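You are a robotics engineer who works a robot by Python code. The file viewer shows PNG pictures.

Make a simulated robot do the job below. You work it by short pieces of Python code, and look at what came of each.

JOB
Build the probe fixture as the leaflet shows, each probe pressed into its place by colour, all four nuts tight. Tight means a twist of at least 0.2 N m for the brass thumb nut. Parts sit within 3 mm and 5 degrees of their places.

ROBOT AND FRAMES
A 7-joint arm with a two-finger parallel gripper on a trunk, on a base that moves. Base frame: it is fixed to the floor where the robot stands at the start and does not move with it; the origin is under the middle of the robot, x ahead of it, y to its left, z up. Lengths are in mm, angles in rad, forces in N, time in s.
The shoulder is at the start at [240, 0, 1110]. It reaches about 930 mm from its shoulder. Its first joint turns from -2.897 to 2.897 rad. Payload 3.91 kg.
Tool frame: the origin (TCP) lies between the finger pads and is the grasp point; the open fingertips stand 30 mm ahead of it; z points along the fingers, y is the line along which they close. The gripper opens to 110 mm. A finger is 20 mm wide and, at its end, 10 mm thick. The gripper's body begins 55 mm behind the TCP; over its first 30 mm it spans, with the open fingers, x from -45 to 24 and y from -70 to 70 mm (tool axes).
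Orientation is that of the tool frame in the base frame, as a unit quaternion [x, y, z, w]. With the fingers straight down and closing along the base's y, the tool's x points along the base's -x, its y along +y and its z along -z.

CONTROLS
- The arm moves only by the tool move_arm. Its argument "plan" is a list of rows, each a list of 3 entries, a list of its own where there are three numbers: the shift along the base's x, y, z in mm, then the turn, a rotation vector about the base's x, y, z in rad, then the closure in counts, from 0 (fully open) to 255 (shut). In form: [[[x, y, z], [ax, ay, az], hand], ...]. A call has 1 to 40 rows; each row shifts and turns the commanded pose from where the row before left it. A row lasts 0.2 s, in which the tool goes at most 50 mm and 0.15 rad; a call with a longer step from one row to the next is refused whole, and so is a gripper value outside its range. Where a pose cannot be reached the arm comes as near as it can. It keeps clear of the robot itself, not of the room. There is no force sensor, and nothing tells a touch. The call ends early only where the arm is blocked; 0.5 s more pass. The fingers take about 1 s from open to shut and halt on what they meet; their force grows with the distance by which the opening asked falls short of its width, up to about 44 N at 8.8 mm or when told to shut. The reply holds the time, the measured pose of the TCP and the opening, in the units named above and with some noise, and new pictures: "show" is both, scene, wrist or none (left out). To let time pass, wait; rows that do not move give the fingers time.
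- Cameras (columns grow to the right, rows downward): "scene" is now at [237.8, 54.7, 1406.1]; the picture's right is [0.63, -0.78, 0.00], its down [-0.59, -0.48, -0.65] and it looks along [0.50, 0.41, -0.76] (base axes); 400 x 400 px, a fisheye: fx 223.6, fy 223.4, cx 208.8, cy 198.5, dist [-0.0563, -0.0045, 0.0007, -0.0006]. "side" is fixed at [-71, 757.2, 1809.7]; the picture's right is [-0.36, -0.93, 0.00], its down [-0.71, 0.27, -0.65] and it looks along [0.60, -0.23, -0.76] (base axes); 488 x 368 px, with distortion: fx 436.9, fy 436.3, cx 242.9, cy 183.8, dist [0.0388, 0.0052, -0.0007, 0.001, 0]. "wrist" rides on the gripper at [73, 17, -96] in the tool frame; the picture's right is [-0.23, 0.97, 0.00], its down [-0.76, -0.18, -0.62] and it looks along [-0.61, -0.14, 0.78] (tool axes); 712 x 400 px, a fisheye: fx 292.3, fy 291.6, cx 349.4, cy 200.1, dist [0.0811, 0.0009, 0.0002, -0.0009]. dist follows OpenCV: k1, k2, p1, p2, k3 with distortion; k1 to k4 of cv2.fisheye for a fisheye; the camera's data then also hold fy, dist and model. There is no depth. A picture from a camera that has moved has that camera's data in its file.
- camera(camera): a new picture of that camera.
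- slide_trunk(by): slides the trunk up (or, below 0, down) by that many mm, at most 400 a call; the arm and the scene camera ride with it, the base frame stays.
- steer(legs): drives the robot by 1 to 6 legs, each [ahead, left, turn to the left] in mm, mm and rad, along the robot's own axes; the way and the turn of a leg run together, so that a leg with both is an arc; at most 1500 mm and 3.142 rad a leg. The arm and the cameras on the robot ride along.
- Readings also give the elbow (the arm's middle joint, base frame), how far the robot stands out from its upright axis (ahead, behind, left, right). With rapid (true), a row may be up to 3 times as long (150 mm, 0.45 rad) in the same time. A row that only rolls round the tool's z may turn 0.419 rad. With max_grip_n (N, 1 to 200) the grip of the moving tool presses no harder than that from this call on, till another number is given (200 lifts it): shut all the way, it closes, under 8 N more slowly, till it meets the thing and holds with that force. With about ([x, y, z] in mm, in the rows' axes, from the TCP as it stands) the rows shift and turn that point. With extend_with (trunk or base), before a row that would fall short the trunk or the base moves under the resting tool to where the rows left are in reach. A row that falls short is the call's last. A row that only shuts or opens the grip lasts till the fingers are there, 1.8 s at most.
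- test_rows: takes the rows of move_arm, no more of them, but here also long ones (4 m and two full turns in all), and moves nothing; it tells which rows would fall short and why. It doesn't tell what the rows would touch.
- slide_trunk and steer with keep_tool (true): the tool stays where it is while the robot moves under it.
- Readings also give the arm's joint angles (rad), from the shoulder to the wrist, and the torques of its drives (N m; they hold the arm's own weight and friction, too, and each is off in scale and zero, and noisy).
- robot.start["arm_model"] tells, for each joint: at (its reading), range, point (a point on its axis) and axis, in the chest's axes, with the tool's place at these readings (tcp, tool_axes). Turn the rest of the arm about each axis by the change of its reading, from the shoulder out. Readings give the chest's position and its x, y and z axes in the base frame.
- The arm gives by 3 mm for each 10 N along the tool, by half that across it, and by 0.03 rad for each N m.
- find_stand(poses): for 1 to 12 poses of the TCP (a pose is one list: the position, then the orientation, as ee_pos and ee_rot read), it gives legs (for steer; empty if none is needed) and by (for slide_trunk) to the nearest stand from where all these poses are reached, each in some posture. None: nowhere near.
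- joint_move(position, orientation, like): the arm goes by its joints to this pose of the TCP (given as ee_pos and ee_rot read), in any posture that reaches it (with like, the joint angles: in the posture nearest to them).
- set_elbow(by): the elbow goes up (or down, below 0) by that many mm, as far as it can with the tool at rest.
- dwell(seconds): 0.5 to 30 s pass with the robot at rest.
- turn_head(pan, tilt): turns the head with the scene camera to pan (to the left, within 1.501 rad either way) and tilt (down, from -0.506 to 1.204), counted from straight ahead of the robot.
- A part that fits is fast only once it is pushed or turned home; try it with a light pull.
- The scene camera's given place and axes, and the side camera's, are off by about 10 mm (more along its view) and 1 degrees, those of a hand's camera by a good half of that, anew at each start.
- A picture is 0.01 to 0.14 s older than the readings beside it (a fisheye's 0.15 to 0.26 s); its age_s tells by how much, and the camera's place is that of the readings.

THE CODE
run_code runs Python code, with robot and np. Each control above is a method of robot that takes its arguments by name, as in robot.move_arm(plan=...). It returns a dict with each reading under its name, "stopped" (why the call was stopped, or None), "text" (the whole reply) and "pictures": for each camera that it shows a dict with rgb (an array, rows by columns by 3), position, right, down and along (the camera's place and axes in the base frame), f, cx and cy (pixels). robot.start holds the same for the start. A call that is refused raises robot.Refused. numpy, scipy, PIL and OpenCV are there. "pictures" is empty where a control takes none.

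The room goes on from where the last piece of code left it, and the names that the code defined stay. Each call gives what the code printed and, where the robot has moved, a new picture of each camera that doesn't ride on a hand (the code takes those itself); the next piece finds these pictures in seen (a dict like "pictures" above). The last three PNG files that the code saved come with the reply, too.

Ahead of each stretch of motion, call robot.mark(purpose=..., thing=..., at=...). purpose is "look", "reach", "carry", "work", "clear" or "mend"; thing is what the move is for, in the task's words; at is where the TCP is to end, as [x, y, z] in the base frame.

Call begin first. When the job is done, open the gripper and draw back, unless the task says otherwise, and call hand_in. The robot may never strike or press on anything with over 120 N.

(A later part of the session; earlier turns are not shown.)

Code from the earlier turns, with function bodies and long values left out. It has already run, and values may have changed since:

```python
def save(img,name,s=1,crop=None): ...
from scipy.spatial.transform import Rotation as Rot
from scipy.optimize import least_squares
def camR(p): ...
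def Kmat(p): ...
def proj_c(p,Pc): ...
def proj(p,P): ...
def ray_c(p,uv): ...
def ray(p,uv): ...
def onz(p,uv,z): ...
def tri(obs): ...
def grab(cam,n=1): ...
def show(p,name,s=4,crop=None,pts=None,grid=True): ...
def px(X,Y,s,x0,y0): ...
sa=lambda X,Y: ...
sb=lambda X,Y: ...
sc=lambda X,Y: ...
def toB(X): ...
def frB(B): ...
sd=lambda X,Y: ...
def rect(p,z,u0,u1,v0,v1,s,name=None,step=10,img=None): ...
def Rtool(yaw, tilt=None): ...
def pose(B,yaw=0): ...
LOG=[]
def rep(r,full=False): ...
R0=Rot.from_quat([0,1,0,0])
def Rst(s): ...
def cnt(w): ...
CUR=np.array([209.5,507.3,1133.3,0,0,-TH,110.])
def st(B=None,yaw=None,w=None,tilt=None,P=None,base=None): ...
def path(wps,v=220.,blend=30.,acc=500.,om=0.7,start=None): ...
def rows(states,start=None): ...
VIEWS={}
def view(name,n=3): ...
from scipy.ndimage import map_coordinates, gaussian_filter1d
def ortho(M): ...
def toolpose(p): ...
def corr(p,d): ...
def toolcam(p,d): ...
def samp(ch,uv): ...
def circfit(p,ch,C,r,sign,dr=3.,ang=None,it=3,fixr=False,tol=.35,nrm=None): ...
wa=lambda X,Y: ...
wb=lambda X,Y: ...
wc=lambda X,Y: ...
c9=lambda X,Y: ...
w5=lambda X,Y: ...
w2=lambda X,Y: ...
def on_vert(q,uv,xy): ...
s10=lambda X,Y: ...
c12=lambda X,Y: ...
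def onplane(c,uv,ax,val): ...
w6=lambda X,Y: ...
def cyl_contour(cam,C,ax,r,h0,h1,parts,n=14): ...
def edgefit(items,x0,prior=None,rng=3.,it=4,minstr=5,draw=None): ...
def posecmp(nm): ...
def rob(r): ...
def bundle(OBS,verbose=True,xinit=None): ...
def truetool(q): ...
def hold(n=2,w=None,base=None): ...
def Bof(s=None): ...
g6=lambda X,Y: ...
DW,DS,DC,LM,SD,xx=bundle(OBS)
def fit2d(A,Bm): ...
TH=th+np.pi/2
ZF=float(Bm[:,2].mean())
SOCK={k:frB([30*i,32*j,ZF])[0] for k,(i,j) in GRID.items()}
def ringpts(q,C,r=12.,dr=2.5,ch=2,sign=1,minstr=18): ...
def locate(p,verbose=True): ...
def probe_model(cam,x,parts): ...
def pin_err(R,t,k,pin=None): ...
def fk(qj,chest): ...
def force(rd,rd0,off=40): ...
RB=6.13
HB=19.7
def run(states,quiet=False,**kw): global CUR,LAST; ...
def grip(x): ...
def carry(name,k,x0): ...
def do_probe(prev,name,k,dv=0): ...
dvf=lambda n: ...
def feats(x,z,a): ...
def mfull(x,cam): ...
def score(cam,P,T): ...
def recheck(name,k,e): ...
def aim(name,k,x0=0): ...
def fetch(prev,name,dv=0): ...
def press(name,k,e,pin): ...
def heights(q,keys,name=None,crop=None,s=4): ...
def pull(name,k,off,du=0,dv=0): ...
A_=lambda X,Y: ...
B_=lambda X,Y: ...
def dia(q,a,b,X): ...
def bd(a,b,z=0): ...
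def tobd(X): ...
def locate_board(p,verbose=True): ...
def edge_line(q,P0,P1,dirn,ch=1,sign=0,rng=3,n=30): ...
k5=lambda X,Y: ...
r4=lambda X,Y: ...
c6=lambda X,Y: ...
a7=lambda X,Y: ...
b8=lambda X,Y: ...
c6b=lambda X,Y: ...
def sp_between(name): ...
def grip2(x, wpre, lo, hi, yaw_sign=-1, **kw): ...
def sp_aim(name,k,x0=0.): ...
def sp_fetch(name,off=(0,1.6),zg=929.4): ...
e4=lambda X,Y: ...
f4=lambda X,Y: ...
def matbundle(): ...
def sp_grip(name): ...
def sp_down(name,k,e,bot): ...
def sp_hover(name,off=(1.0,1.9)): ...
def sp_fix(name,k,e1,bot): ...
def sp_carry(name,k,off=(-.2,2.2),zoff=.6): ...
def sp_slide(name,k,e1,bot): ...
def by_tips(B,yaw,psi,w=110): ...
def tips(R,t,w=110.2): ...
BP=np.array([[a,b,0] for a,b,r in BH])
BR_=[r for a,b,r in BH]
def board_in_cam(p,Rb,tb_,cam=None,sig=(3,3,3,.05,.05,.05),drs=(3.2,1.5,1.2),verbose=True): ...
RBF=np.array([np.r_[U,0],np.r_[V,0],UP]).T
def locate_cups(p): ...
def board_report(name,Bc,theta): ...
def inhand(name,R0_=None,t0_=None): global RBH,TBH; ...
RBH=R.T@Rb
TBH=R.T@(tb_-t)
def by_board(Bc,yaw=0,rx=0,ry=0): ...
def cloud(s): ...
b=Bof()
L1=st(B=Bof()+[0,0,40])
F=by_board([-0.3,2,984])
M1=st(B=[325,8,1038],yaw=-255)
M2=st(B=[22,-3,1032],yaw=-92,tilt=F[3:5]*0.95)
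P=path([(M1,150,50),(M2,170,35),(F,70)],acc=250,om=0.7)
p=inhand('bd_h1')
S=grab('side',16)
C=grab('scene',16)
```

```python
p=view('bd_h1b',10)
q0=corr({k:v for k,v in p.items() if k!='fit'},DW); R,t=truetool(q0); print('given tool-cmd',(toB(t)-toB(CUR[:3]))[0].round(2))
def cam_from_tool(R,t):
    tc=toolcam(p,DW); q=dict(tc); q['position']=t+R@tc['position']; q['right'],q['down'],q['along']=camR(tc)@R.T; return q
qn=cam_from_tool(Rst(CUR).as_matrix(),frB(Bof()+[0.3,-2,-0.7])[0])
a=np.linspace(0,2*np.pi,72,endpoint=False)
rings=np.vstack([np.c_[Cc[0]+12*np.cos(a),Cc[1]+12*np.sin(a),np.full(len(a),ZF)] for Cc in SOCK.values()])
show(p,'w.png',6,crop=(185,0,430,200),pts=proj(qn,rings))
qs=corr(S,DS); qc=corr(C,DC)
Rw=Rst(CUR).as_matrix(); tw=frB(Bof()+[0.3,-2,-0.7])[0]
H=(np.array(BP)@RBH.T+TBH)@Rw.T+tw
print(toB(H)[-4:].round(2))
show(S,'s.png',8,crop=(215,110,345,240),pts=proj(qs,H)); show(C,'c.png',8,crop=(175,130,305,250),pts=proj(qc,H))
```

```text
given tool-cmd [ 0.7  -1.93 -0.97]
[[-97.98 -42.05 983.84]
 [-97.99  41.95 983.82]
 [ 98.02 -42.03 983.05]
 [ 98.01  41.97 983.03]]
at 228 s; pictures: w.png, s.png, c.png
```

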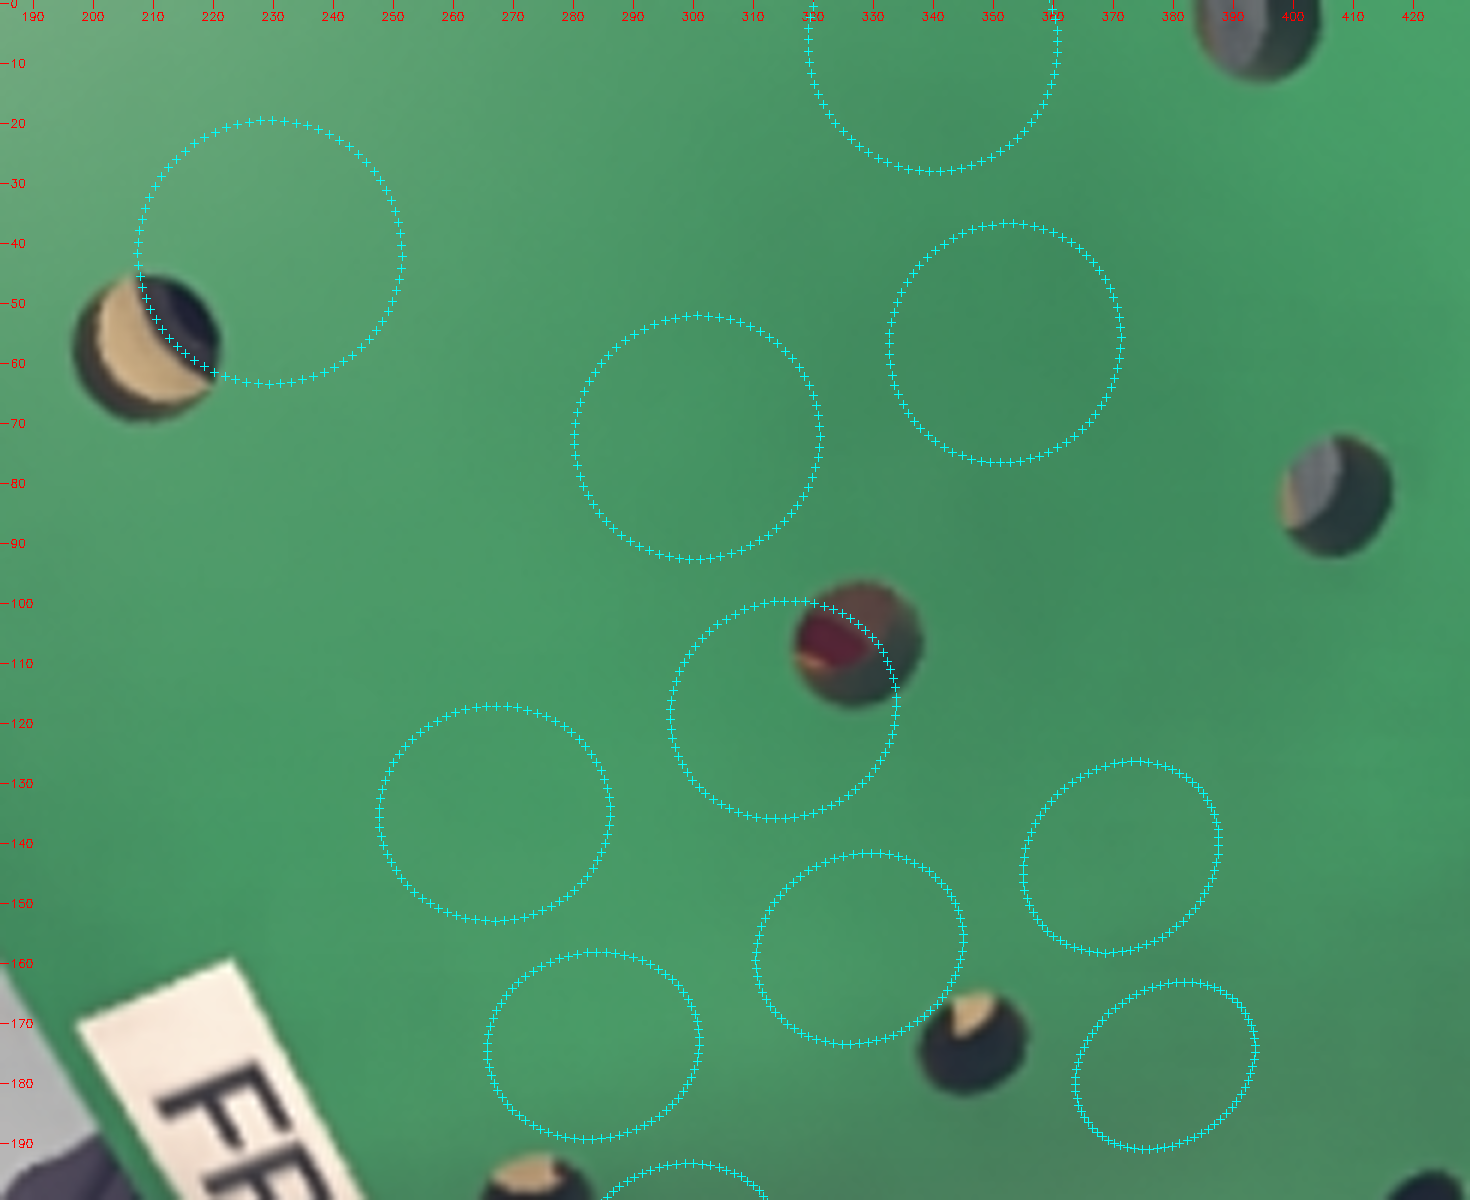

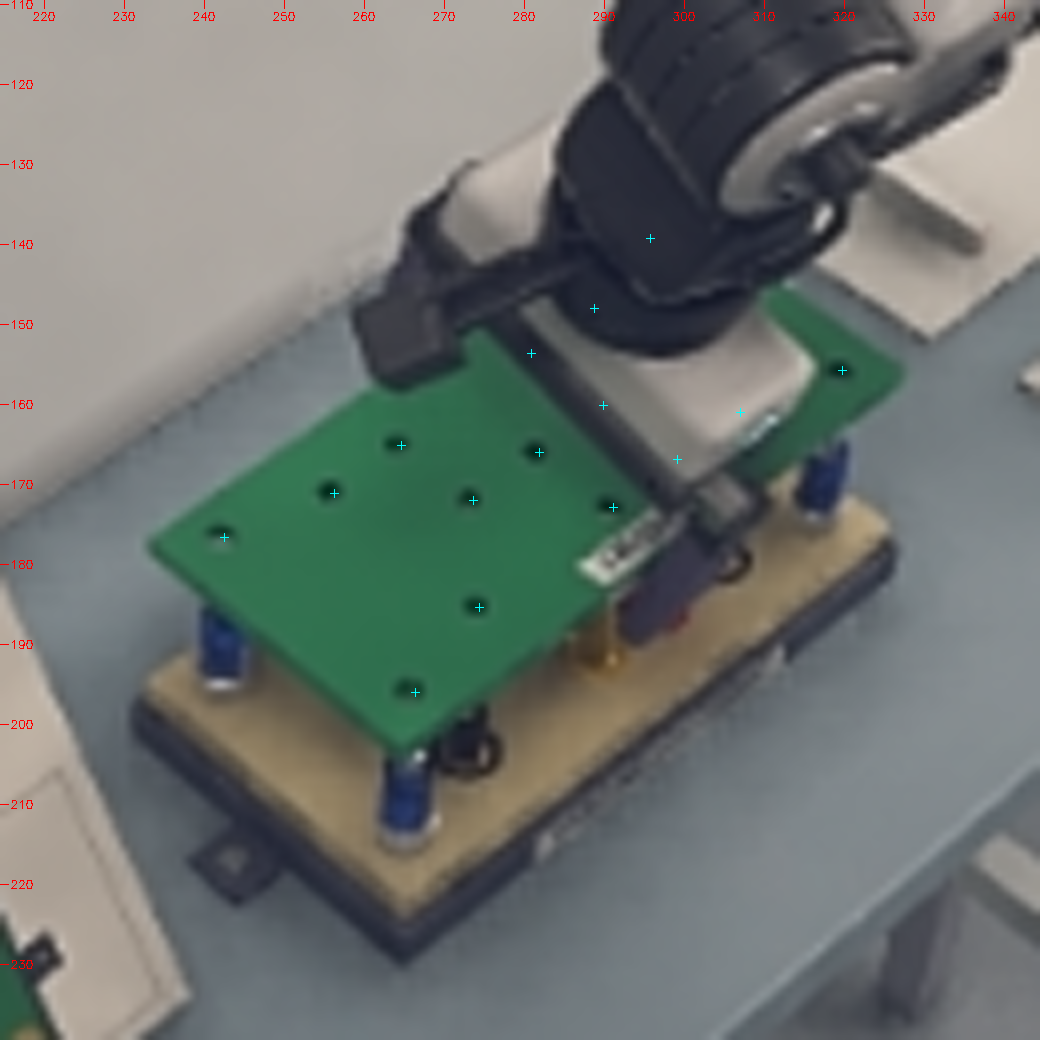

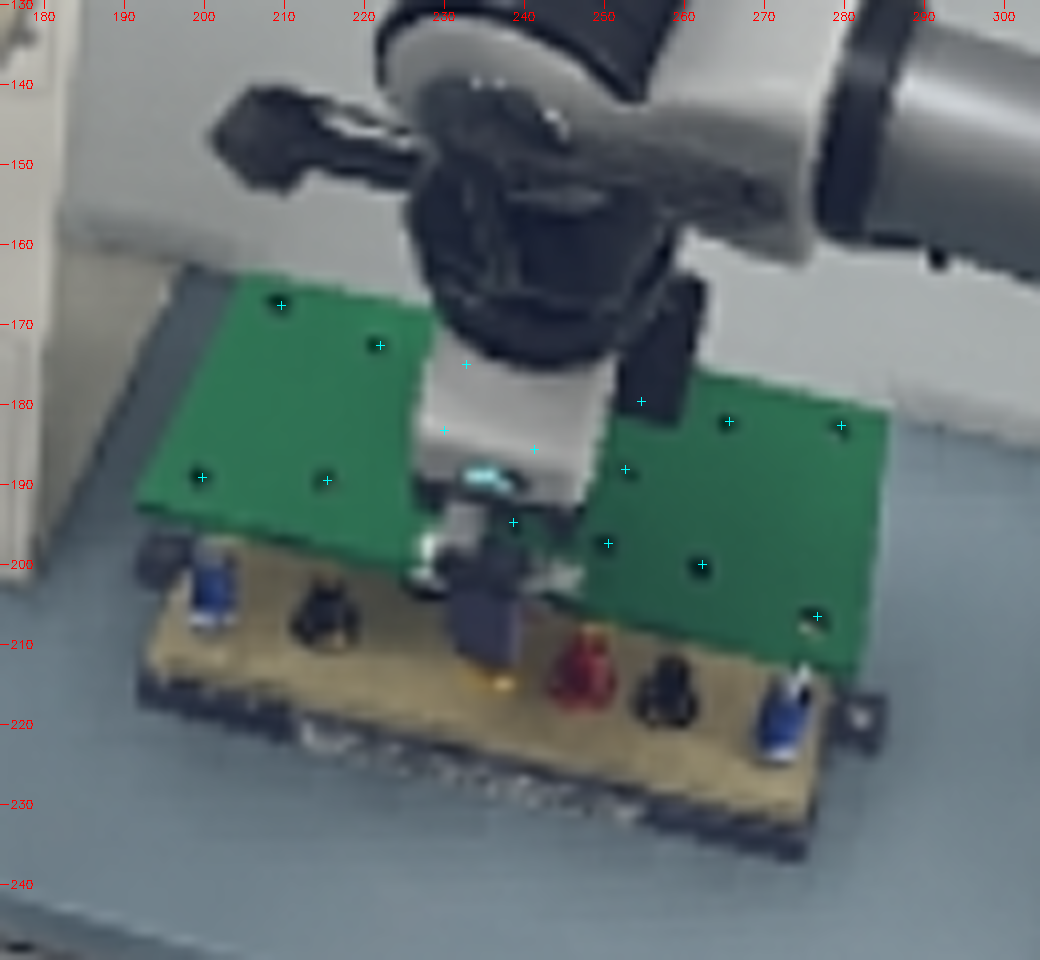

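```python
print([k for k,v in VIEWS.items() if 'fit' in v])
def line_v(q,us,v0,z,rng=3.,ch=None):
    """v of an edge that runs along u, at height z, for each u"""
    out=[]; im=q['rgb'].astype(np.float32); vs=np.arange(v0-rng,v0+rng,.05)
    for u in us:
        g=0;ok=True
        for c in range(3):
            val=0
            for du in(-1,0,1):
                uv=proj(q,frB(np.c_[np.full(len(vs),u+du),vs,np.full(len(vs),z)]))
                if uv.min()<2 or uv[:,0].max()>709 or uv[:,1].max()>397: ok=False;break
                val=val+samp(im[...,c],uv[None])[0]/3
            if not ok: break
            g=g+(gaussian_filter1d(val,10,order=1,mode='nearest')*20)**2
        if not ok: out.append(np.nan); continue
        j=g.argmax(); out.append(vs[j] if 3<j<len(vs)-4 and g[j]>9 else np.nan)
    return np.array(out)
for uv in[(38,25),(60,70),(100,135),(140,193),(163,226)]: print('front',toB(onz(qn,np.array([uv],float),880)).round(1))
for uv in[(491,10),(494,50),(494,100),(490,200)]: print('back',toB(onz(qn,np.array([uv],float),880)).round(1))
show(p,'w.png',12,crop=(375,-10,425,100),pts=proj(qn,frB([[u,v,ZF] for u in np.arange(-80,0,1.) for v in(56,58,60)])))
```

```text
['v1', 'v2', 'v3', 'v3c', 'g1a', 'h1', 'h1b', 'i1', 'i2', 'i3', 'h_r2', 'p_r2', 'u_r2', 'ga_r3', 'h_r3', 'p_r3', 'u_r3', 'ga_y1', 'h_y1', 'p_y1', 'm_y1', 'm2_y1', 'm3_y1', 'm4_y1', 'm5_y1', 'ga_y2', 'h_y2', 'p_y2', 'u_y2', 'ga_y3', 'h_y3', 'p_y3', 'u_y3', 'ga_y4', 'h_y4', 'p_y4', 'u_y4', 'ga_k1', 'h_k1', 'p_k1', 'u_k1', 'ga_k2', 'h_k2', 'p_k2', 'u_k2', 'ga_k3', 'h_k3', 'p_k3', 'u_k3', 'ga_k4', 'h_k4', 'p_k4', 'u_k4', 's0', 'ga_s4', 'h_s4', 'm_s4', 'm2_s4', 'p_s4', 's1v', 'h_s3', 'm_s3', 'p_s3', 'h_s2', 'm_s2', 'm2_s2', 'm3_s2', 'p_s2', 'h_s1', 't_s1', 'm_s1', 'p_s1', 'k2h', 'k2g', 'k2c', 'k2p', 'k2u',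 'b0', 'b1', 'b2', 'bd_now', 'bd_p2', 'bd_t1', 'bd_t1b', 'bd_t2', 'bd_t3', 'bd_t4', 'bd_t5']
front [[-126.4 -149.9  880. ]]
front [[ -92.4 -150.1  880. ]]
front [[ -39.3 -148.2  880. ]]
front [[  14.7 -147.5  880. ]]
front [[  50.3 -148.8  880. ]]
back [[-36.8 161.7 880. ]]
back [[ -3.  163.1 880. ]]
back [[ 43.2 162.9 880. ]]
back [[165.1 165.4 880. ]]
at 228 s; pictures: w.png
```

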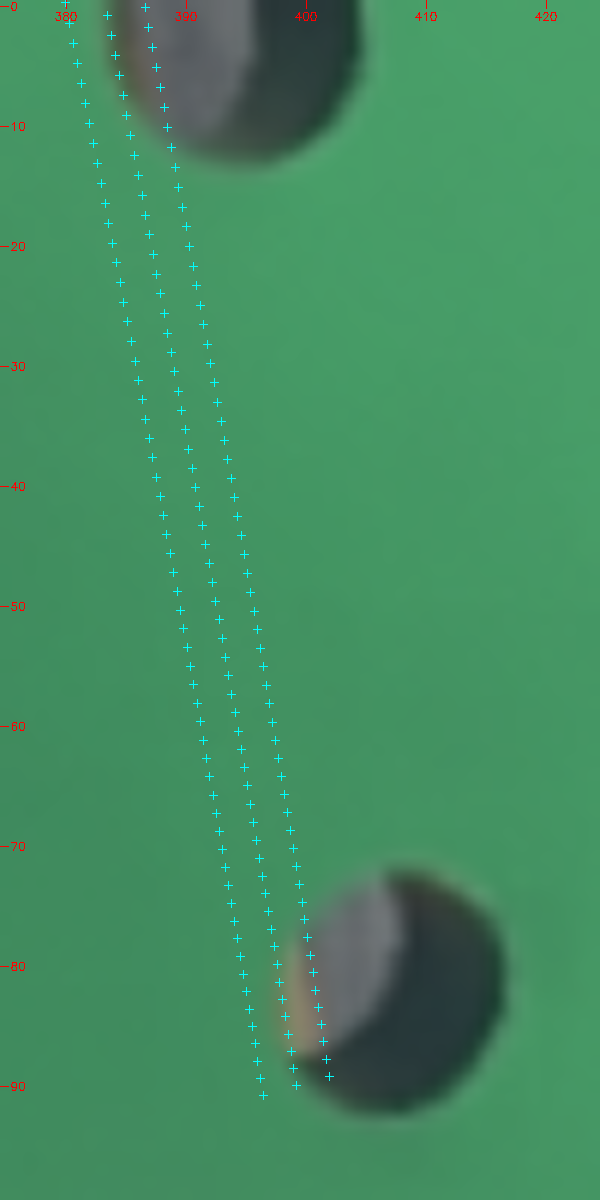

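```python
def fitcam(k):
    q=dict(VIEWS[k]['fit']); q['rgb']=VIEWS[k]['rgb']; return q
us=np.arange(-120,60,6.)
def lf(vv,us):
    m=np.isfinite(vv)
    if m.sum()<8: return None
    s=least_squares(lambda x:x[0]+x[1]*us[m]-vv[m],[np.median(vv[m]),0],loss='cauchy',f_scale=.15); return s.x[0].round(2),np.degrees(s.x[1]).round(2),int(m.sum()),np.median(np.abs(s.fun)).round(2),us[m].min(),us[m].max()
for k in['v1','v2','v3','h1','h_r3','h_y4','h_k3','h_k4','s0','h_s2','h_s1','k2h','h_y1','h_k1']:
    q=fitcam(k); print(k,Bof(VIEWS[k]['cmd']).round(0) if 'cmd' in VIEWS[k] else '',round(np.degrees(VIEWS[k]['cmd'][5])) if 'cmd' in VIEWS[k] else '','plate back',lf(line_v(q,us,59.5,ZF,3),us),'bench front',lf(line_v(q,us,-149,880,4),us),'bench back',lf(line_v(q,us,163,880,4),us))
qn['rgb']=p['rgb']
print('now front',lf(line_v(qn,us,-149,880,4),us),'back',lf(line_v(qn,us,163,880,4),us))
print(line_v(qn,np.arange(-11,-2,1.),59.7,ZF,1.2))
f=circfit(qn,p['rgb'][...,0],SOCK['K3'],12,1,dr=1.5,ang=np.arange(0,360,2),fixr=True)
a=np.radians(np.arange(0,360,2)); uv=proj(qn,SOCK['K3']+12*np.c_[np.cos(a),np.sin(a),0*a]); m=np.linalg.norm(uv-[209,57.3],axis=1)<10.5
print(np.degrees(a[m]-TH)); f=circfit(qn,p['rgb'][...,0],SOCK['K3'],12,1,dr=1.5,ang=np.degrees(a[m]),fixr=True); print(toB(f['C']),f)
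```

```text
v1 [  -2.  -31. 1030.] -59 plate back (np.float64(59.9), np.float64(-0.01), 27, np.float64(0.05), np.float64(-102.0), np.float64(54.0)) bench front (np.float64(-148.85), np.float64(-0.17), 16, np.float64(0.07), np.float64(-36.0), np.float64(54.0)) bench back (np.float64(163.88), np.float64(-0.13), 25, np.float64(0.1), np.float64(-120.0), np.float64(54.0))
v2 [ 240.  -55. 1020.] -89 plate back None bench front None bench back None
v3 [247. -59. 960.] -89 plate back None bench front None bench back None
h1 [  1.   0. 966.] -89 plate back (np.float64(59.89), np.float64(-0.03), 18, np.float64(0.04), np.float64(-48.0), np.float64(54.0)) bench front (np.float64(-149.32), np.float64(-0.25), 29, np.float64(0.05), np.float64(-114.0), np.float64(54.0)) bench back (np.float64(163.41), np.float64(0.21), 17, np.float64(0.05), np.float64(-42.0), np.float64(54.0))
h_r3 [ 30. -31. 961.] -90 plate back (np.float64(59.97), np.float64(-0.0), 13, np.float64(0.03), np.float64(-18.0), np.float64(54.0)) bench front (np.float64(-148.8), np.float64(-0.18), 23, np.float64(0.04), np.float64(-78.0), np.float64(54.0)) bench back (np.float64(162.34), np.float64(-0.16), 12, np.float64(0.08), np.float64(-12.0), np.float64(54.0))
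h_y4 [ 60.  33. 961.] -90 plate back (np.float64(60.1), np.float64(0.08), 9, np.float64(0.02), np.float64(6.0), np.float64(54.0)) bench front (np.float64(-147.97), np.float64(-0.01), 23, np.float64(0.07), np.float64(-78.0), np.float64(54.0)) bench back None
h_k3 [ 30.  34. 961.] -90 plate back (np.float64(60.07), np.float64(0.04), 14, np.float64(0.01), np.float64(-24.0), np.float64(54.0)) bench front (np.float64(-148.49), np.float64(-0.02), 28, np.float64(0.08), np.float64(-108.0), np.float64(54.0)) bench back (np.float64(163.83), np.float64(0.17), 12, np.float64(0.08), np.float64(-12.0), np.float64(54.0))
h_k4 [ 60. -30. 961.] -90 plate back (np.float64(59.9), np.float64(-0.1), 8, np.float64(0.01), np.float64(12.0), np.float64(54.0)) bench front (np.float64(-148.64), np.float64(-0.15), 18, np.float64(0.07), np.float64(-48.0), np.float64(54.0)) bench back None
s0 [-225.  -71.  972.] 0 plate back None bench front (np.float64(-149.61), np.float64(0.05), 30, np.float64(0.08), np.float64(-120.0), np.float64(54.0)) bench back None
h_s2 [ -98.   45. 1016.] 0 plate back (np.float64(59.9), np.float64(-0.04), 30, np.float64(0.04), np.float64(-120.0), np.float64(54.0)) bench front None bench back (np.float64(163.92), np.float64(0.02), 17, np.float64(0.26), np.float64(-84.0), np.float64(54.0))
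h_s1 [ -99.  -40. 1017.] 0 plate back (np.float64(59.64), np.float64(0.11), 16, np.float64(0.14), np.float64(-84.0), np.float64(54.0)) bench front None bench back None
k2h [-31.   2. 981.] -90 plate back (np.float64(59.96), np.float64(0.03), 23, np.float64(0.07), np.float64(-78.0), np.float64(54.0)) bench front (np.float64(-148.68), np.float64(-0.15), 30, np.float64(0.07), np.float64(-120.0), np.float64(54.0)) bench back (np.float64(164.03), np.float64(0.12), 22, np.float64(0.1), np.float64(-72.0), np.float64(54.0))
h_y1 [-27.  33. 961.] -90 plate back (np.float64(60.07), np.float64(-0.01), 24, np.float64(0.03), np.float64(-84.0), np.float64(54.0)) bench front (np.float64(-148.7), np.float64(-0.26), 30, np.float64(0.06), np.float64(-120.0), np.float64(54.0)) bench back (np.float64(164.05), np.float64(0.17), 22, np.float64(0.05), np.float64(-72.0), np.float64(54.0))
h_k1 [-59. -31. 961.] -90 plate back (np.float64(59.97), np.float64(0.05), 24, np.float64(0.04), np.float64(-108.0), np.float64(30.0)) bench front (np.float64(-148.24), np.float64(0.18), 30, np.float64(0.25), np.float64(-120.0), np.float64(54.0)) bench back (np.float64(163.45), np.float64(0.86), 27, np.float64(0.32), np.float64(-102.0), np.float64(54.0))
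now front (np.float64(-149.83), np.float64(-0.13), 30, np.float64(0.05), np.float64(-120.0), np.float64(54.0)) back (np.float64(163.47), np.float64(0.29), 16, np.float64(0.09), np.float64(-36.0), np.float64(54.0))
[60.15 59.7  59.5  59.45 59.45 59.55 59.75 59.85 59.9 ]
[172.393 174.393 176.393 178.393 180.393 182.393 184.393 186.393 188.393 190.393 192.393 194.393 196.393 198.393 200.393 202.393 204.393 206.393 208.393
 210.393 212.393 214.393 216.393 218.393]
[[-59.244 -32.643 910.137]] {'C': array([540.211, 436.872, 910.137]), 'r': 12, 'n': 24, 'rms': 0.048669395161679264, 'uv': array([228.898,  43.544])}
at 228 s; pictures: none, as the robot has not moved
```

```python
def blob(P,uv,r=2.6):
    im=P['rgb'][...,1].astype(np.float32); x,y=uv
    xs,ys=np.meshgrid(np.arange(int(x)-4,int(x)+6),np.arange(int(y)-4,int(y)+6)); m=np.hypot(xs-x,ys-y)<=r+1
    v=im[ys[m],xs[m]]; X=xs[m];Y=ys[m]
    f=lambda a:a[0]-a[1]*np.exp(-((X-a[2])**2/(2*a[4]**2)+(Y-a[3])**2/(2*a[5]**2)))-v
    s=least_squares(f,[np.median(v),50,x,y,1,1]); return s.x[2:4],s.x[1],np.sqrt(np.mean(s.fun**2))
def ext_board(S,C,Bc,verbose=True):
    qs=corr(S,DS); qc=corr(C,DC); Hn=frB(np.c_[-np.array(BP)[:,:2],np.zeros(15)]+Bc); ob=[]
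    for q,P,nm in((qs,S,'side'),(qc,C,'scene')):
        for X in Hn:
            uv=proj(q,X)[0]; c,a,r=blob(P,uv)
            px_=P['rgb'][int(uv[1])-3:int(uv[1])+5,int(uv[0])-3:int(uv[0])+5].astype(int); gr=((px_[...,1]-px_[...,0])>8).mean()
            if a>30 and r<0.09*a and np.linalg.norm(c-uv)<1.5 and gr>.9: ob.append((q,X,c,nm))
    for nm in('side','scene'):
        o=[b for b in ob if b[3]==nm]
        if len(o)<2: continue
        X=np.array([b[1] for b in o]); uv=np.array([b[2] for b in o]); q=o[0][0]
        def f(d):
            Y=toB(X); Y=Y+np.c_[d[0]-d[2]*Y[:,1],d[1]+d[2]*Y[:,0],0*Y[:,0]]; return (proj(q,frB(Y))-uv).ravel()
        s=least_squares(f,[0,0,0],loss='cauchy',f_scale=.15); print(nm,len(o),'du,dv',s.x[:2].round(2),'yaw',np.degrees(s.x[2]).round(2),'rms',np.sqrt(np.mean(s.fun**2)).round(2))
ext_board(S,C,np.array([0,0,983.0]))
RD_FREE=LOG[-1]
G=by_board([0.5,1.3,969.0]); G0=by_board([0.5,1.3,979.0])
robot.mark(purpose='carry',thing='board',at=[float(x) for x in by_board([0.5,1.3,954.1])[:3].round(1)])
run(list(path([(G0,18,2),(G,14)],acc=80))+hold(2,base=G))
print(force(LOG[-1],RD_FREE,0))
p=inhand('bd_h2'); show(p,'w.png',2)
S=grab('side',16); C=grab('scene',16); ext_board(S,C,np.array([0,0,968.0]))
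show(S,'s.png',8,crop=(215,110,345,240)); show(C,'c.png',8,crop=(175,130,305,250))
```

```text
side 8 du,dv [-0.04  1.5 ] yaw -0.36 rms 0.15
scene 7 du,dv [-0.9 -0.4] yaw -0.63 rms 0.18
t 230.1 stopped None pos [590.2, 391.9, 973.3] B [  1.   -2.7 973.3] yaw -89.99 zdir [ 0.267  0.101 -0.958] w 109.4
   q [0.501, 1.794, -1.497, 2.246, -1.635, 1.436, -0.171] tau [0.19, 14.31, 9.81, -2.69, -0.43, -0.04, 0.0] elbow [564.7, 9.9, 1189.5] chest [139.1, 148.5, 1110.0]
[-0.13  0.38 -0.94  0.01]
board holes 8 rms px 0.061 sd [0.03 0.02 0.04] [0.08 0.07 0.03]
bd_h2 t 230.1 w 109.4 centre [0.3  1.14 6.1 ] angles [16.48 -0.03 -0.08] {'B corner': [0.22, 54.83, 21.99], 'A corner': [0.38, -54.83, -2.12]}
side 6 du,dv [1.23 0.63] yaw -0.34 rms 0.11
scene 6 du,dv [ 1.11 -0.58] yaw -0.56 rms 0.16
at 230 s; pictures: scene, side, w.png, s.png, c.png
```

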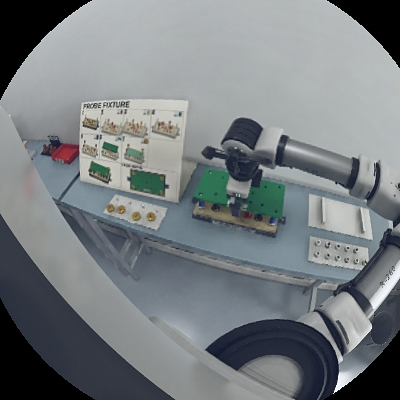

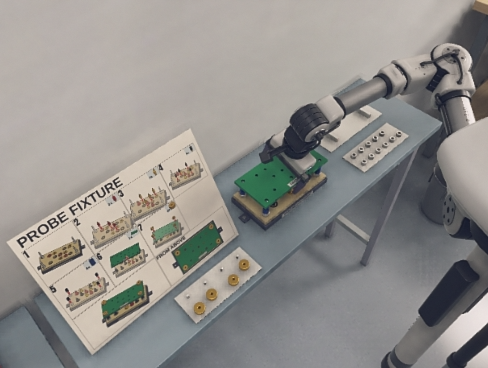

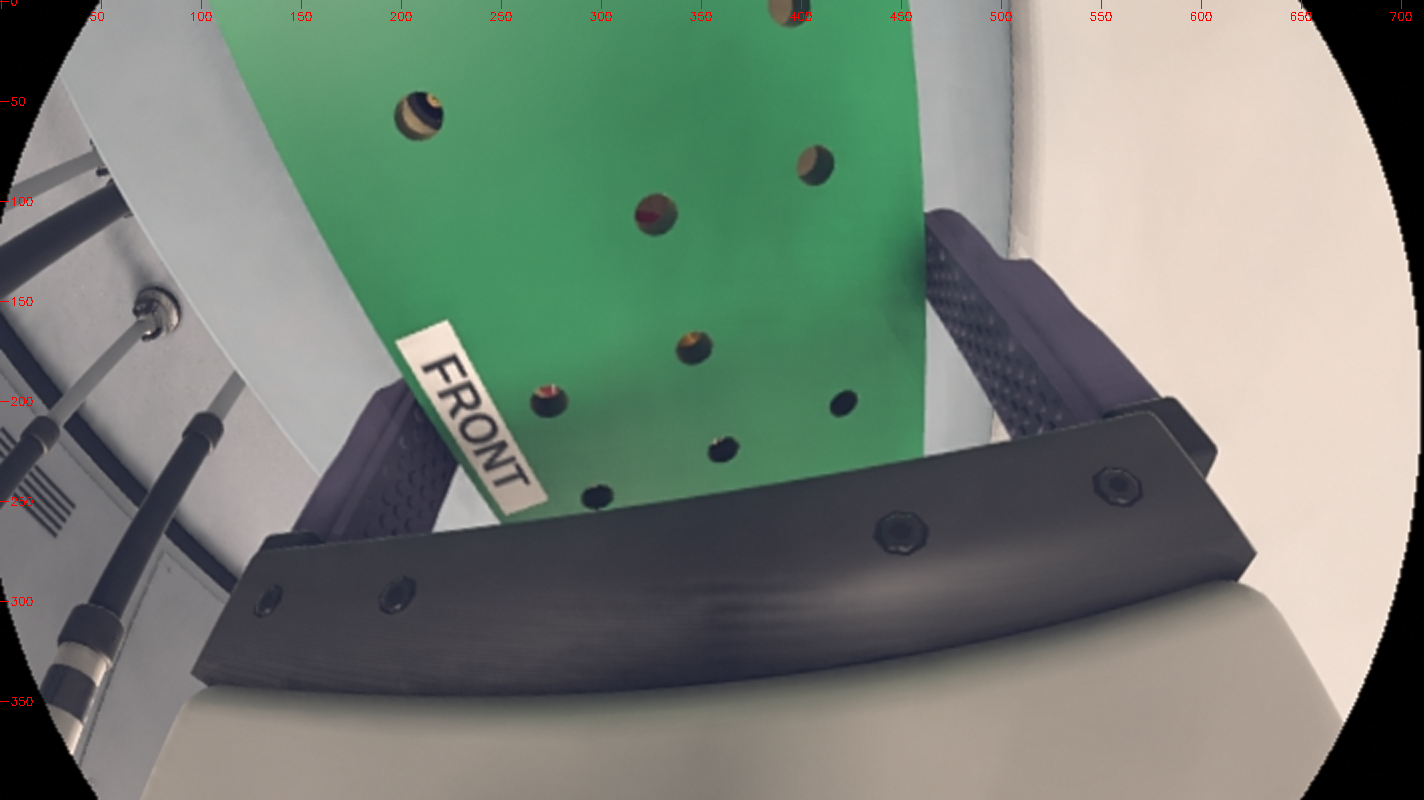

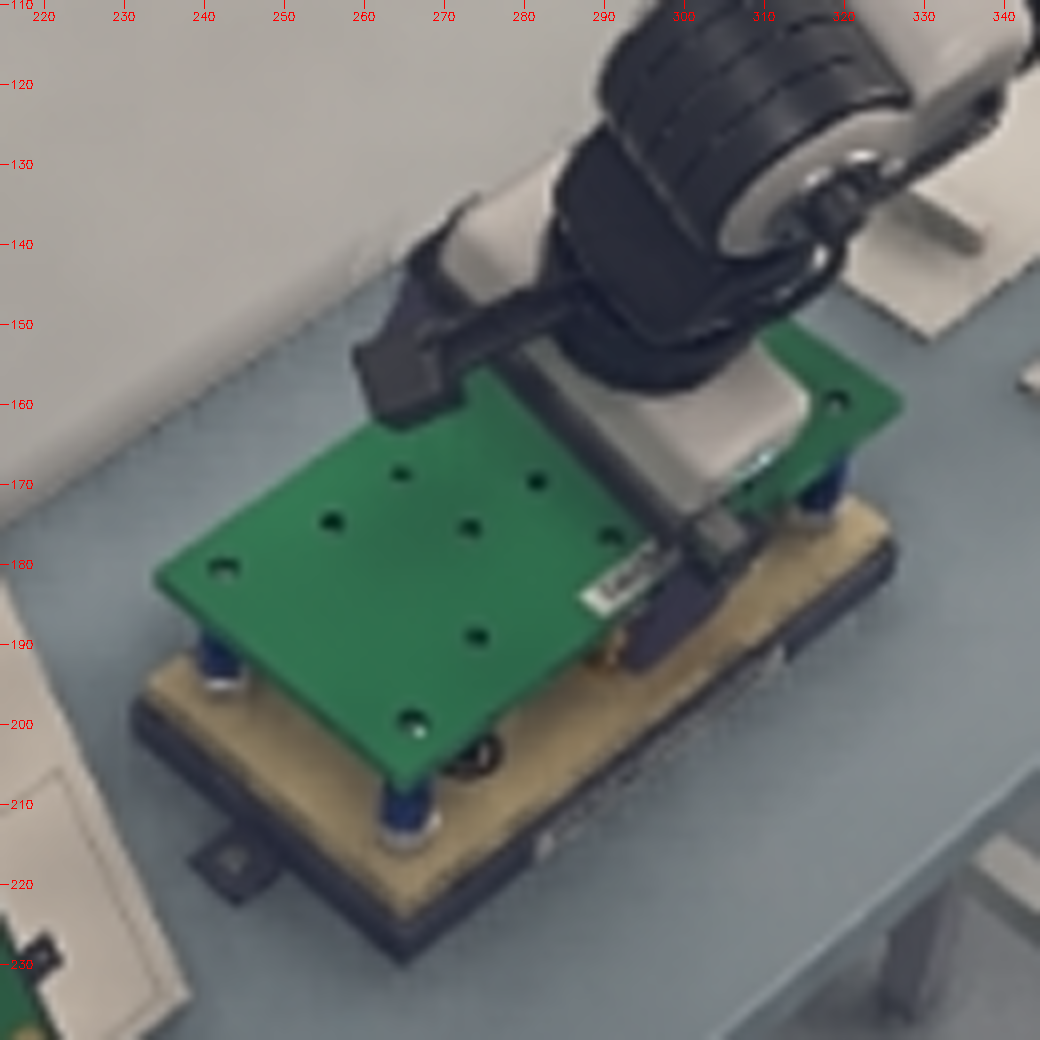

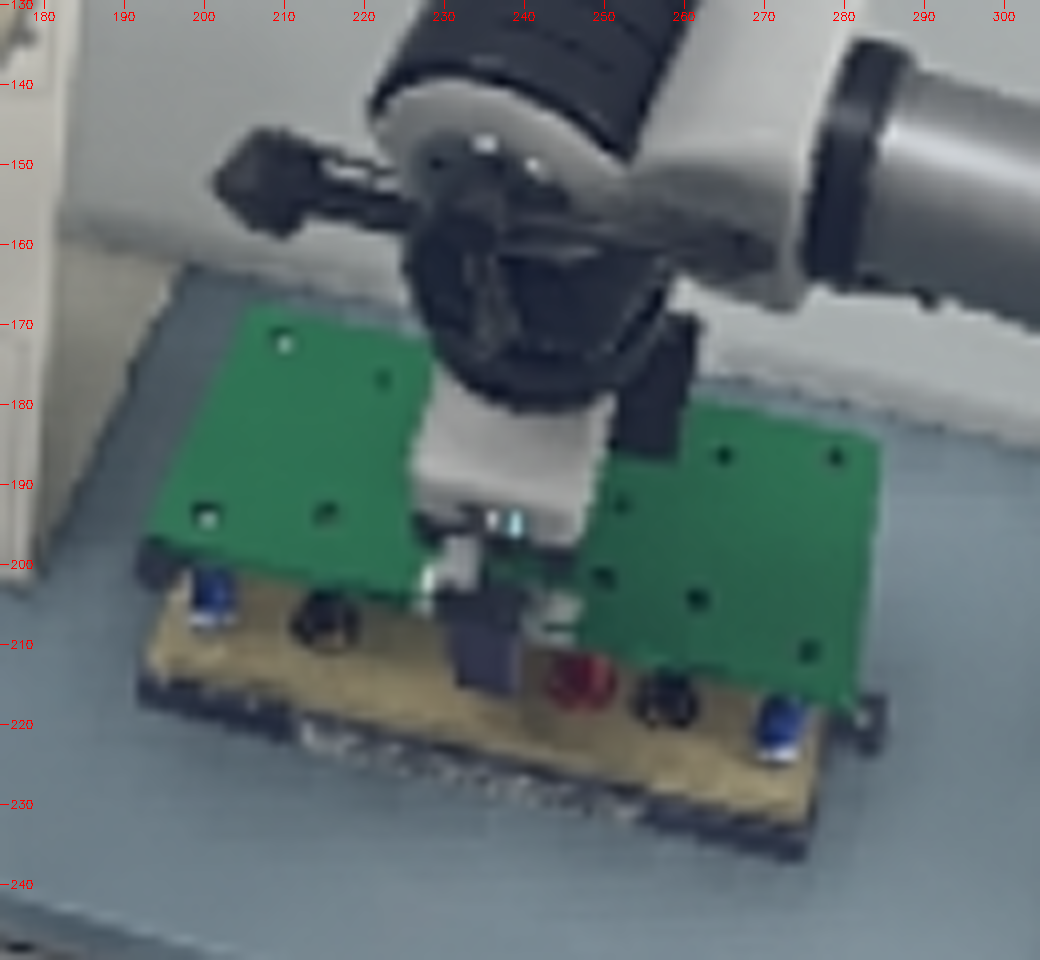

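```python
p=view('bd_h2b',10)
q0=corr({k:v for k,v in p.items() if k!='fit'},DW); R,t=truetool(q0); print('given tool-cmd',(toB(t)-toB(CUR[:3]))[0].round(2),np.degrees((RBF.T@(Rot.from_matrix(R)*Rst(CUR).inv()).as_rotvec())).round(2))
def cam_board(Bc,yaw=0,rx=0,ry=0):
    s=by_board(Bc,yaw,rx,ry); q=cam_from_tool(Rst(s).as_matrix(),s[:3]); q['rgb']=p['rgb']; return q
qn=cam_board([0,0,968.0])
a=np.linspace(0,2*np.pi,36,endpoint=False)
K=SOCK['K3']
show(p,'w.png',28,crop=(193,40,227,74),pts=proj(qn,np.vstack([np.c_[K[0]+12*np.cos(a),K[1]+12*np.sin(a),np.full(len(a),ZF)],[[K[0],K[1],z] for z in np.arange(920,961,5)]])))
print('now front',lf(line_v(qn,us,-149,880,4),us),'back',lf(line_v(qn,us,163,880,4),us))
```

```text
given tool-cmd [-0.62 -1.11 -1.81] [ 0.08 -0.09 -0.04]
now front (np.float64(-149.04), np.float64(-0.04), 30, np.float64(0.06), np.float64(-120.0), np.float64(54.0)) back (np.float64(163.34), np.float64(0.13), 16, np.float64(0.1), np.float64(-36.0), np.float64(54.0))
at 230 s; pictures: w.png
```

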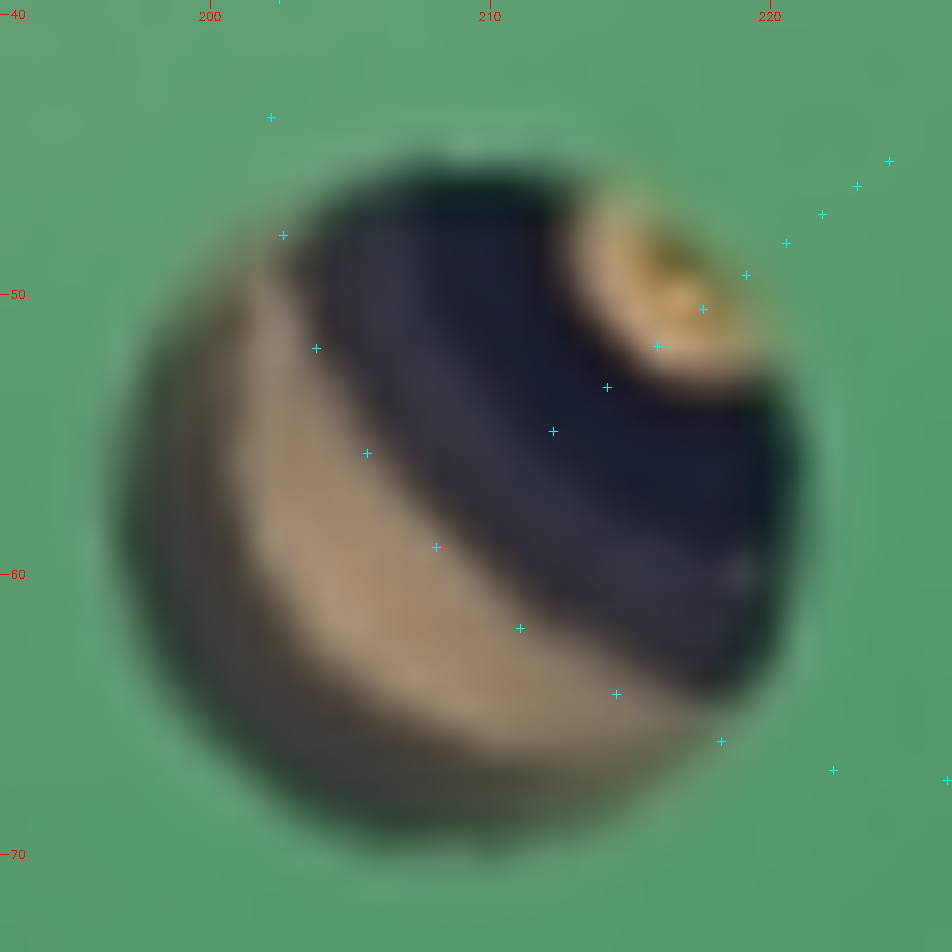

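```python
RD_FREE=LOG[-1]
G0=by_board([-0.25,1.15,965.0]); G=by_board([-0.25,1.15,961.3])
run(list(path([(G0,10,1),(G,8)],acc=60))+hold(2,base=G))
print(force(LOG[-1],RD_FREE,0))
p=inhand('bd_h3')
S=grab('side',16); C=grab('scene',16); ext_board(S,C,np.array([0,0,960.3]))
p=view('bd_h3b',10); qn=cam_board([0,0,960.3])
show(p,'w.png',28,crop=(193,40,227,74),pts=proj(qn,np.vstack([np.c_[K[0]+12*np.cos(a),K[1]+12*np.sin(a),np.full(len(a),ZF)],[[K[0],K[1],z] for z in np.arange(920,961,5)]])))
print('now front',lf(line_v(qn,us,-149,880,4),us),'back',lf(line_v(qn,us,163,880,4),us))
show(S,'s.png',8,crop=(215,110,345,240))
```

```text
t 231.8 stopped None pos [589.7, 391.2, 965.3] B [  1.4  -3.4 965.3] yaw -90.02 zdir [ 0.264  0.096 -0.96 ] w 109.4
   q [0.492, 1.782, -1.508, 2.248, -1.651, 1.445, -0.164] tau [0.59, 13.44, 9.14, -2.06, -0.37, -0.25, 0.01] elbow [566.4, 11.6, 1186.4] chest [140.1, 147.6, 1106.1]
[ 0.65 -0.32  2.66 -0.01]
board holes 8 rms px 0.065 sd [0.03 0.02 0.04] [0.08 0.07 0.03]
bd_h3 t 231.8 w 109.4 centre [0.35 1.15 6.07] angles [16.52  0.5  -0.07] {'B corner': [0.21, 54.84, 22.0], 'A corner': [0.42, -54.81, -2.18]}
side 5 du,dv [ 0.04 -0.1 ] yaw -0.11 rms 0.17
scene 5 du,dv [-0.36 -1.44] yaw 0.34 rms 0.13
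now front (np.float64(-147.71), np.float64(0.7), 29, np.float64(0.05), np.float64(-114.0), np.float64(54.0)) back (np.float64(164.6), np.float64(-0.45), 17, np.float64(0.12), np.float64(-42.0), np.float64(54.0))
at 232 s; pictures: scene, side, w.png, s.png
```

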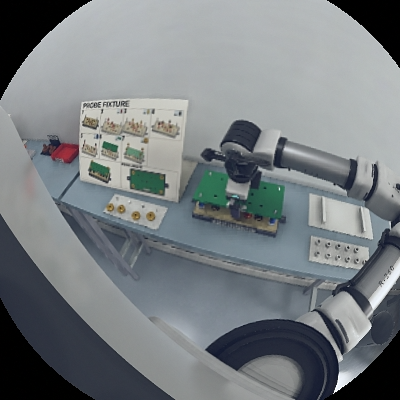

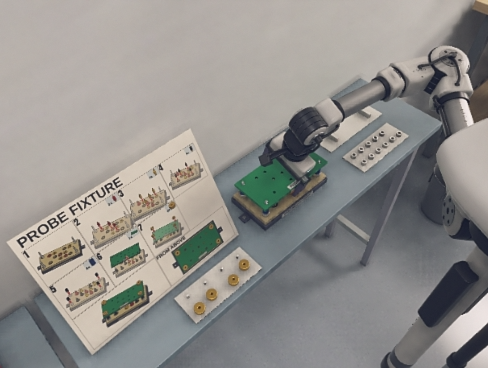

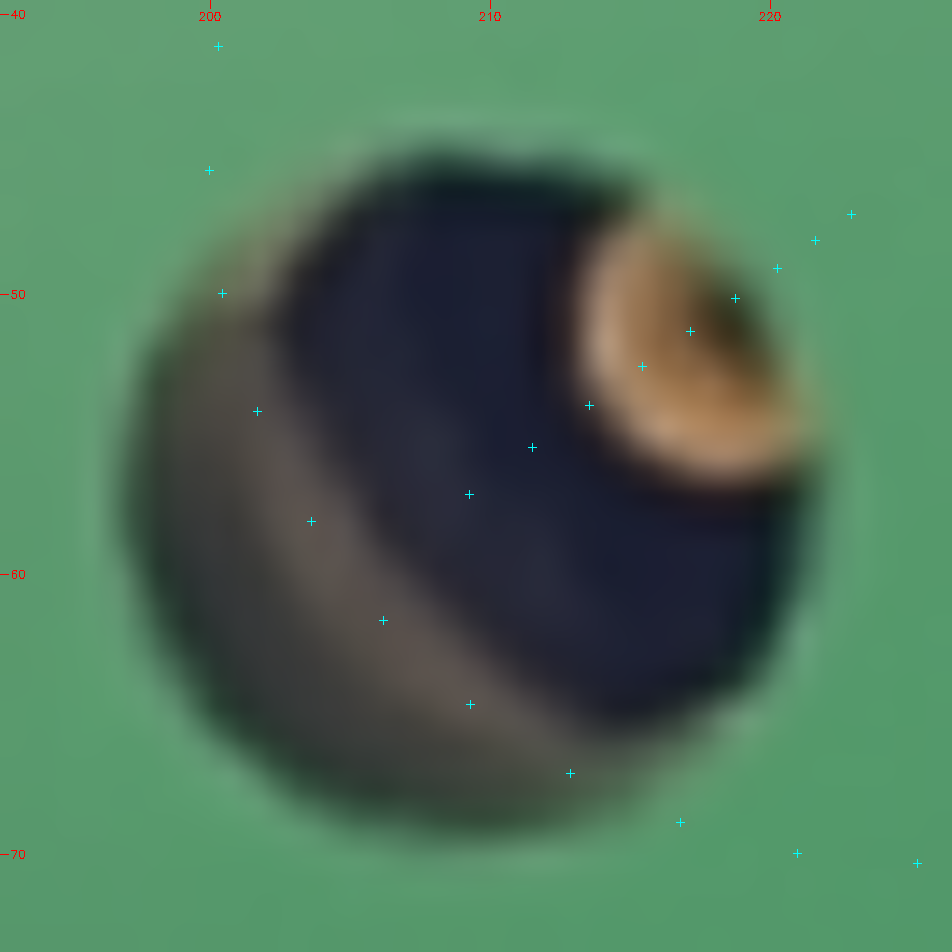

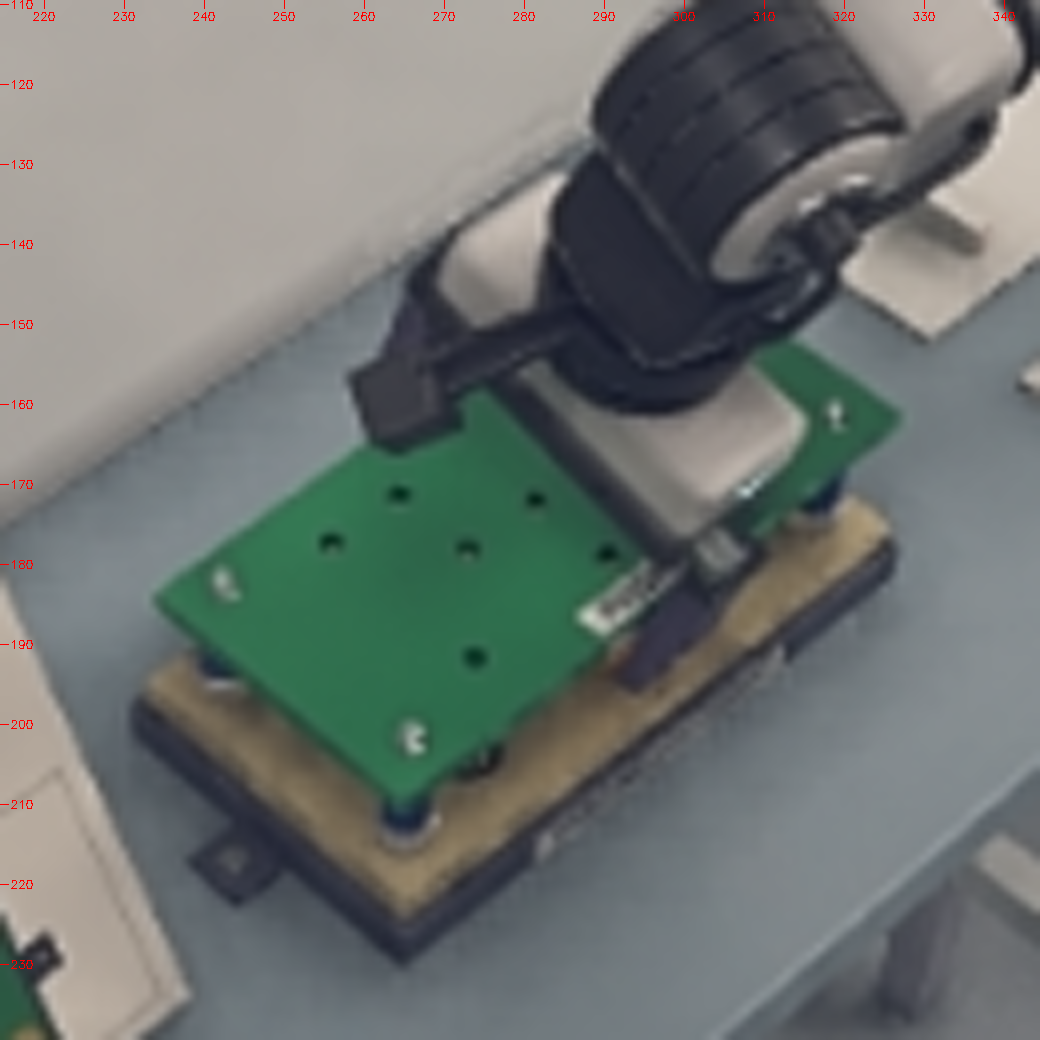

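```python
def edge_uv_line(q,us,v0,z,rng):
    vv=line_v(q,us,v0,z,rng); m=np.isfinite(vv); return proj(q,frB(np.c_[us[m],vv[m],np.full(m.sum(),z)]))
def arc_uv(q,Cc,r,angs,sign,dr=1.5):
    ch=q['rgb'][...,0].astype(np.float32); rs=np.arange(r-dr,r+dr,.02); out=[]
    for an in angs:
        uv=proj(q,Cc+np.c_[np.cos(an)*rs,np.sin(an)*rs,0*rs]); g=gaussian_filter1d(samp(ch,uv[None])[0],10,order=1,mode='nearest')*sign
        j=g.argmax()
        if 3<j<len(rs)-4: out.append(uv[j])
    return np.array(out)
def fit_board_world(p,Bc,hole_c=(209,57.3),ring=True,pin=None,rh=9.5):
    q=cam_board(Bc); q['rgb']=p['rgb']
    e1=edge_uv_line(q,us,-149,880,4); e2=edge_uv_line(q,us,163.5,880,4)
    a=np.radians(np.arange(0,360,3)); uv=proj(q,K+12*np.c_[np.cos(a),np.sin(a),0*a]); m=np.linalg.norm(uv-hole_c,axis=1)<rh
    e3=arc_uv(q,K,12,a[m],1)
    def f(x):
        c=cam_board(np.array(Bc)+x[:3],*x[3:6])
        A=toB(onz(c,e1,880)); B_=toB(onz(c,e2,880)); Cc=onz(c,e3,ZF)
        r=[(A[:,1]+148.7+np.radians(.14)*A[:,0])/.3/np.sqrt(len(A))*2,(B_[:,1]-163.9-np.radians(.15)*B_[:,0])/.4/np.sqrt(len(B_))*2,(np.linalg.norm((Cc-K)[:,:2],axis=1)-12)/.1/np.sqrt(len(Cc))*1.5,x/np.array([1.5,1.5,1.,.5,.25,1.5])]
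        if pin is not None: r.append((proj(c,[K[0],K[1],pin[2]])[0]-pin[:2])/.4)
        return np.concatenate(r)
    s=least_squares(f,np.zeros(6),diff_step=1e-4,x_scale=1.); x=s.x; sd=np.sqrt(np.diag(np.linalg.inv(s.jac.T@s.jac)))
    Rw=Rot.from_rotvec(np.radians([x[4],x[5],0]))*Rot.from_rotvec([0,0,np.radians(x[3])])
    print('centre',(np.array(Bc)+x[:3]).round(2),'yaw,rx,ry',x[3:].round(2),'sd',sd.round(2))
    for k,(u,v) in dict(FL=(-98,-42),BL=(-98,42),FR=(98,-42),BR=(98,42)).items(): print(k,(np.array(Bc)+x[:3]+Rw.apply([u,v,-8])-[u,v,0]).round(2),end=' ')
    print(); return x
x=fit_board_world(p,[0,0,960.4])
print(HB,RB)
for zp in(938,940,942):
    print(zp); x=fit_board_world(p,[0,0,960.4],pin=np.array([218.6,51.0,zp]))
```

```text
centre [  0.15  -1.11 960.32] yaw,rx,ry [-0.18  0.13 -0.47] sd [0.43 0.27 0.15 0.17 0.08 0.23]
FL [  0.09  -0.79 951.41] BL [  0.35  -0.79 951.6 ] FR [  0.08  -1.41 953.03] BR [  0.35  -1.41 953.22] 
19.7 6.13
938
centre [ -0.21  -0.85 960.37] yaw,rx,ry [-0.05  0.04 -0.67] sd [0.22 0.23 0.15 0.17 0.07 0.22]
FL [ -0.15  -0.75 951.19] BL [ -0.08  -0.75 951.25] FR [ -0.16  -0.93 953.49] BR [ -0.09  -0.93 953.55] 
940
centre [ -0.12  -0.99 960.34] yaw,rx,ry [-0.1   0.09 -0.6 ] sd [0.21 0.23 0.15 0.17 0.07 0.22]
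FL [ -0.11  -0.8  951.26] BL [  0.04  -0.8  951.38] FR [ -0.12  -1.16 953.3 ] BR [  0.03  -1.16 953.43] 
942
centre [ -0.03  -1.16 960.31] yaw,rx,ry [-0.17  0.14 -0.51] sd [0.2  0.23 0.15 0.17 0.07 0.21]
FL [ -0.07  -0.85 951.34] BL [  0.17  -0.85 951.55] FR [ -0.08  -1.43 953.07] BR [  0.16  -1.43 953.28]
at 232 s; pictures: none, as the robot has not moved
```

```python
G=st(B=Bof()+[0,0.9,0])
run([st(B=Bof()+[0,0.45,0]),G]+hold(2,base=G))
print(force(LOG[-1],RD_FREE,0))
p=inhand('bd_h4'); p=view('bd_h4b',10)
x=fit_board_world(p,[0,0,960.3])
qn=cam_board([0,0,960.3])
show(p,'w.png',28,crop=(193,40,227,74),pts=proj(qn,np.vstack([np.c_[K[0]+12*np.cos(a),K[1]+12*np.sin(a),np.full(len(a),ZF)],[[K[0],K[1],z] for z in np.arange(920,961,5)]])))
```

```text
t 232.7 stopped None pos [590.4, 391.8, 963.9] B [  1.1  -2.6 963.9] yaw -90.12 zdir [ 0.264  0.103 -0.959] w 109.4
   q [0.494, 1.778, -1.508, 2.248, -1.656, 1.438, -0.166] tau [0.41, 14.06, 9.84, -2.2, -0.46, -0.08, -0.03] elbow [564.2, 12.2, 1181.9] chest [140.3, 147.5, 1106.0]
[0.09 0.16 0.15 0.03]
board holes 8 rms px 0.054 sd [0.03 0.02 0.04] [0.08 0.07 0.03]
bd_h4 t 232.7 w 109.4 centre [0.36 1.13 6.07] angles [16.51  0.78 -0.04] {'B corner': [0.21, 54.83, 21.98], 'A corner': [0.4, -54.83, -2.17]}
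centre [ -1.17  -0.51 959.2 ] yaw,rx,ry [ 0.15  0.32 -0.71] sd [0.4  0.24 0.15 0.17 0.07 0.23]
FL [ -0.95  -0.72 949.75] BL [ -1.17  -0.72 950.22] FR [ -0.96  -0.21 952.17] BR [ -1.19  -0.21 952.64]
at 233 s; pictures: scene, side, w.png
```

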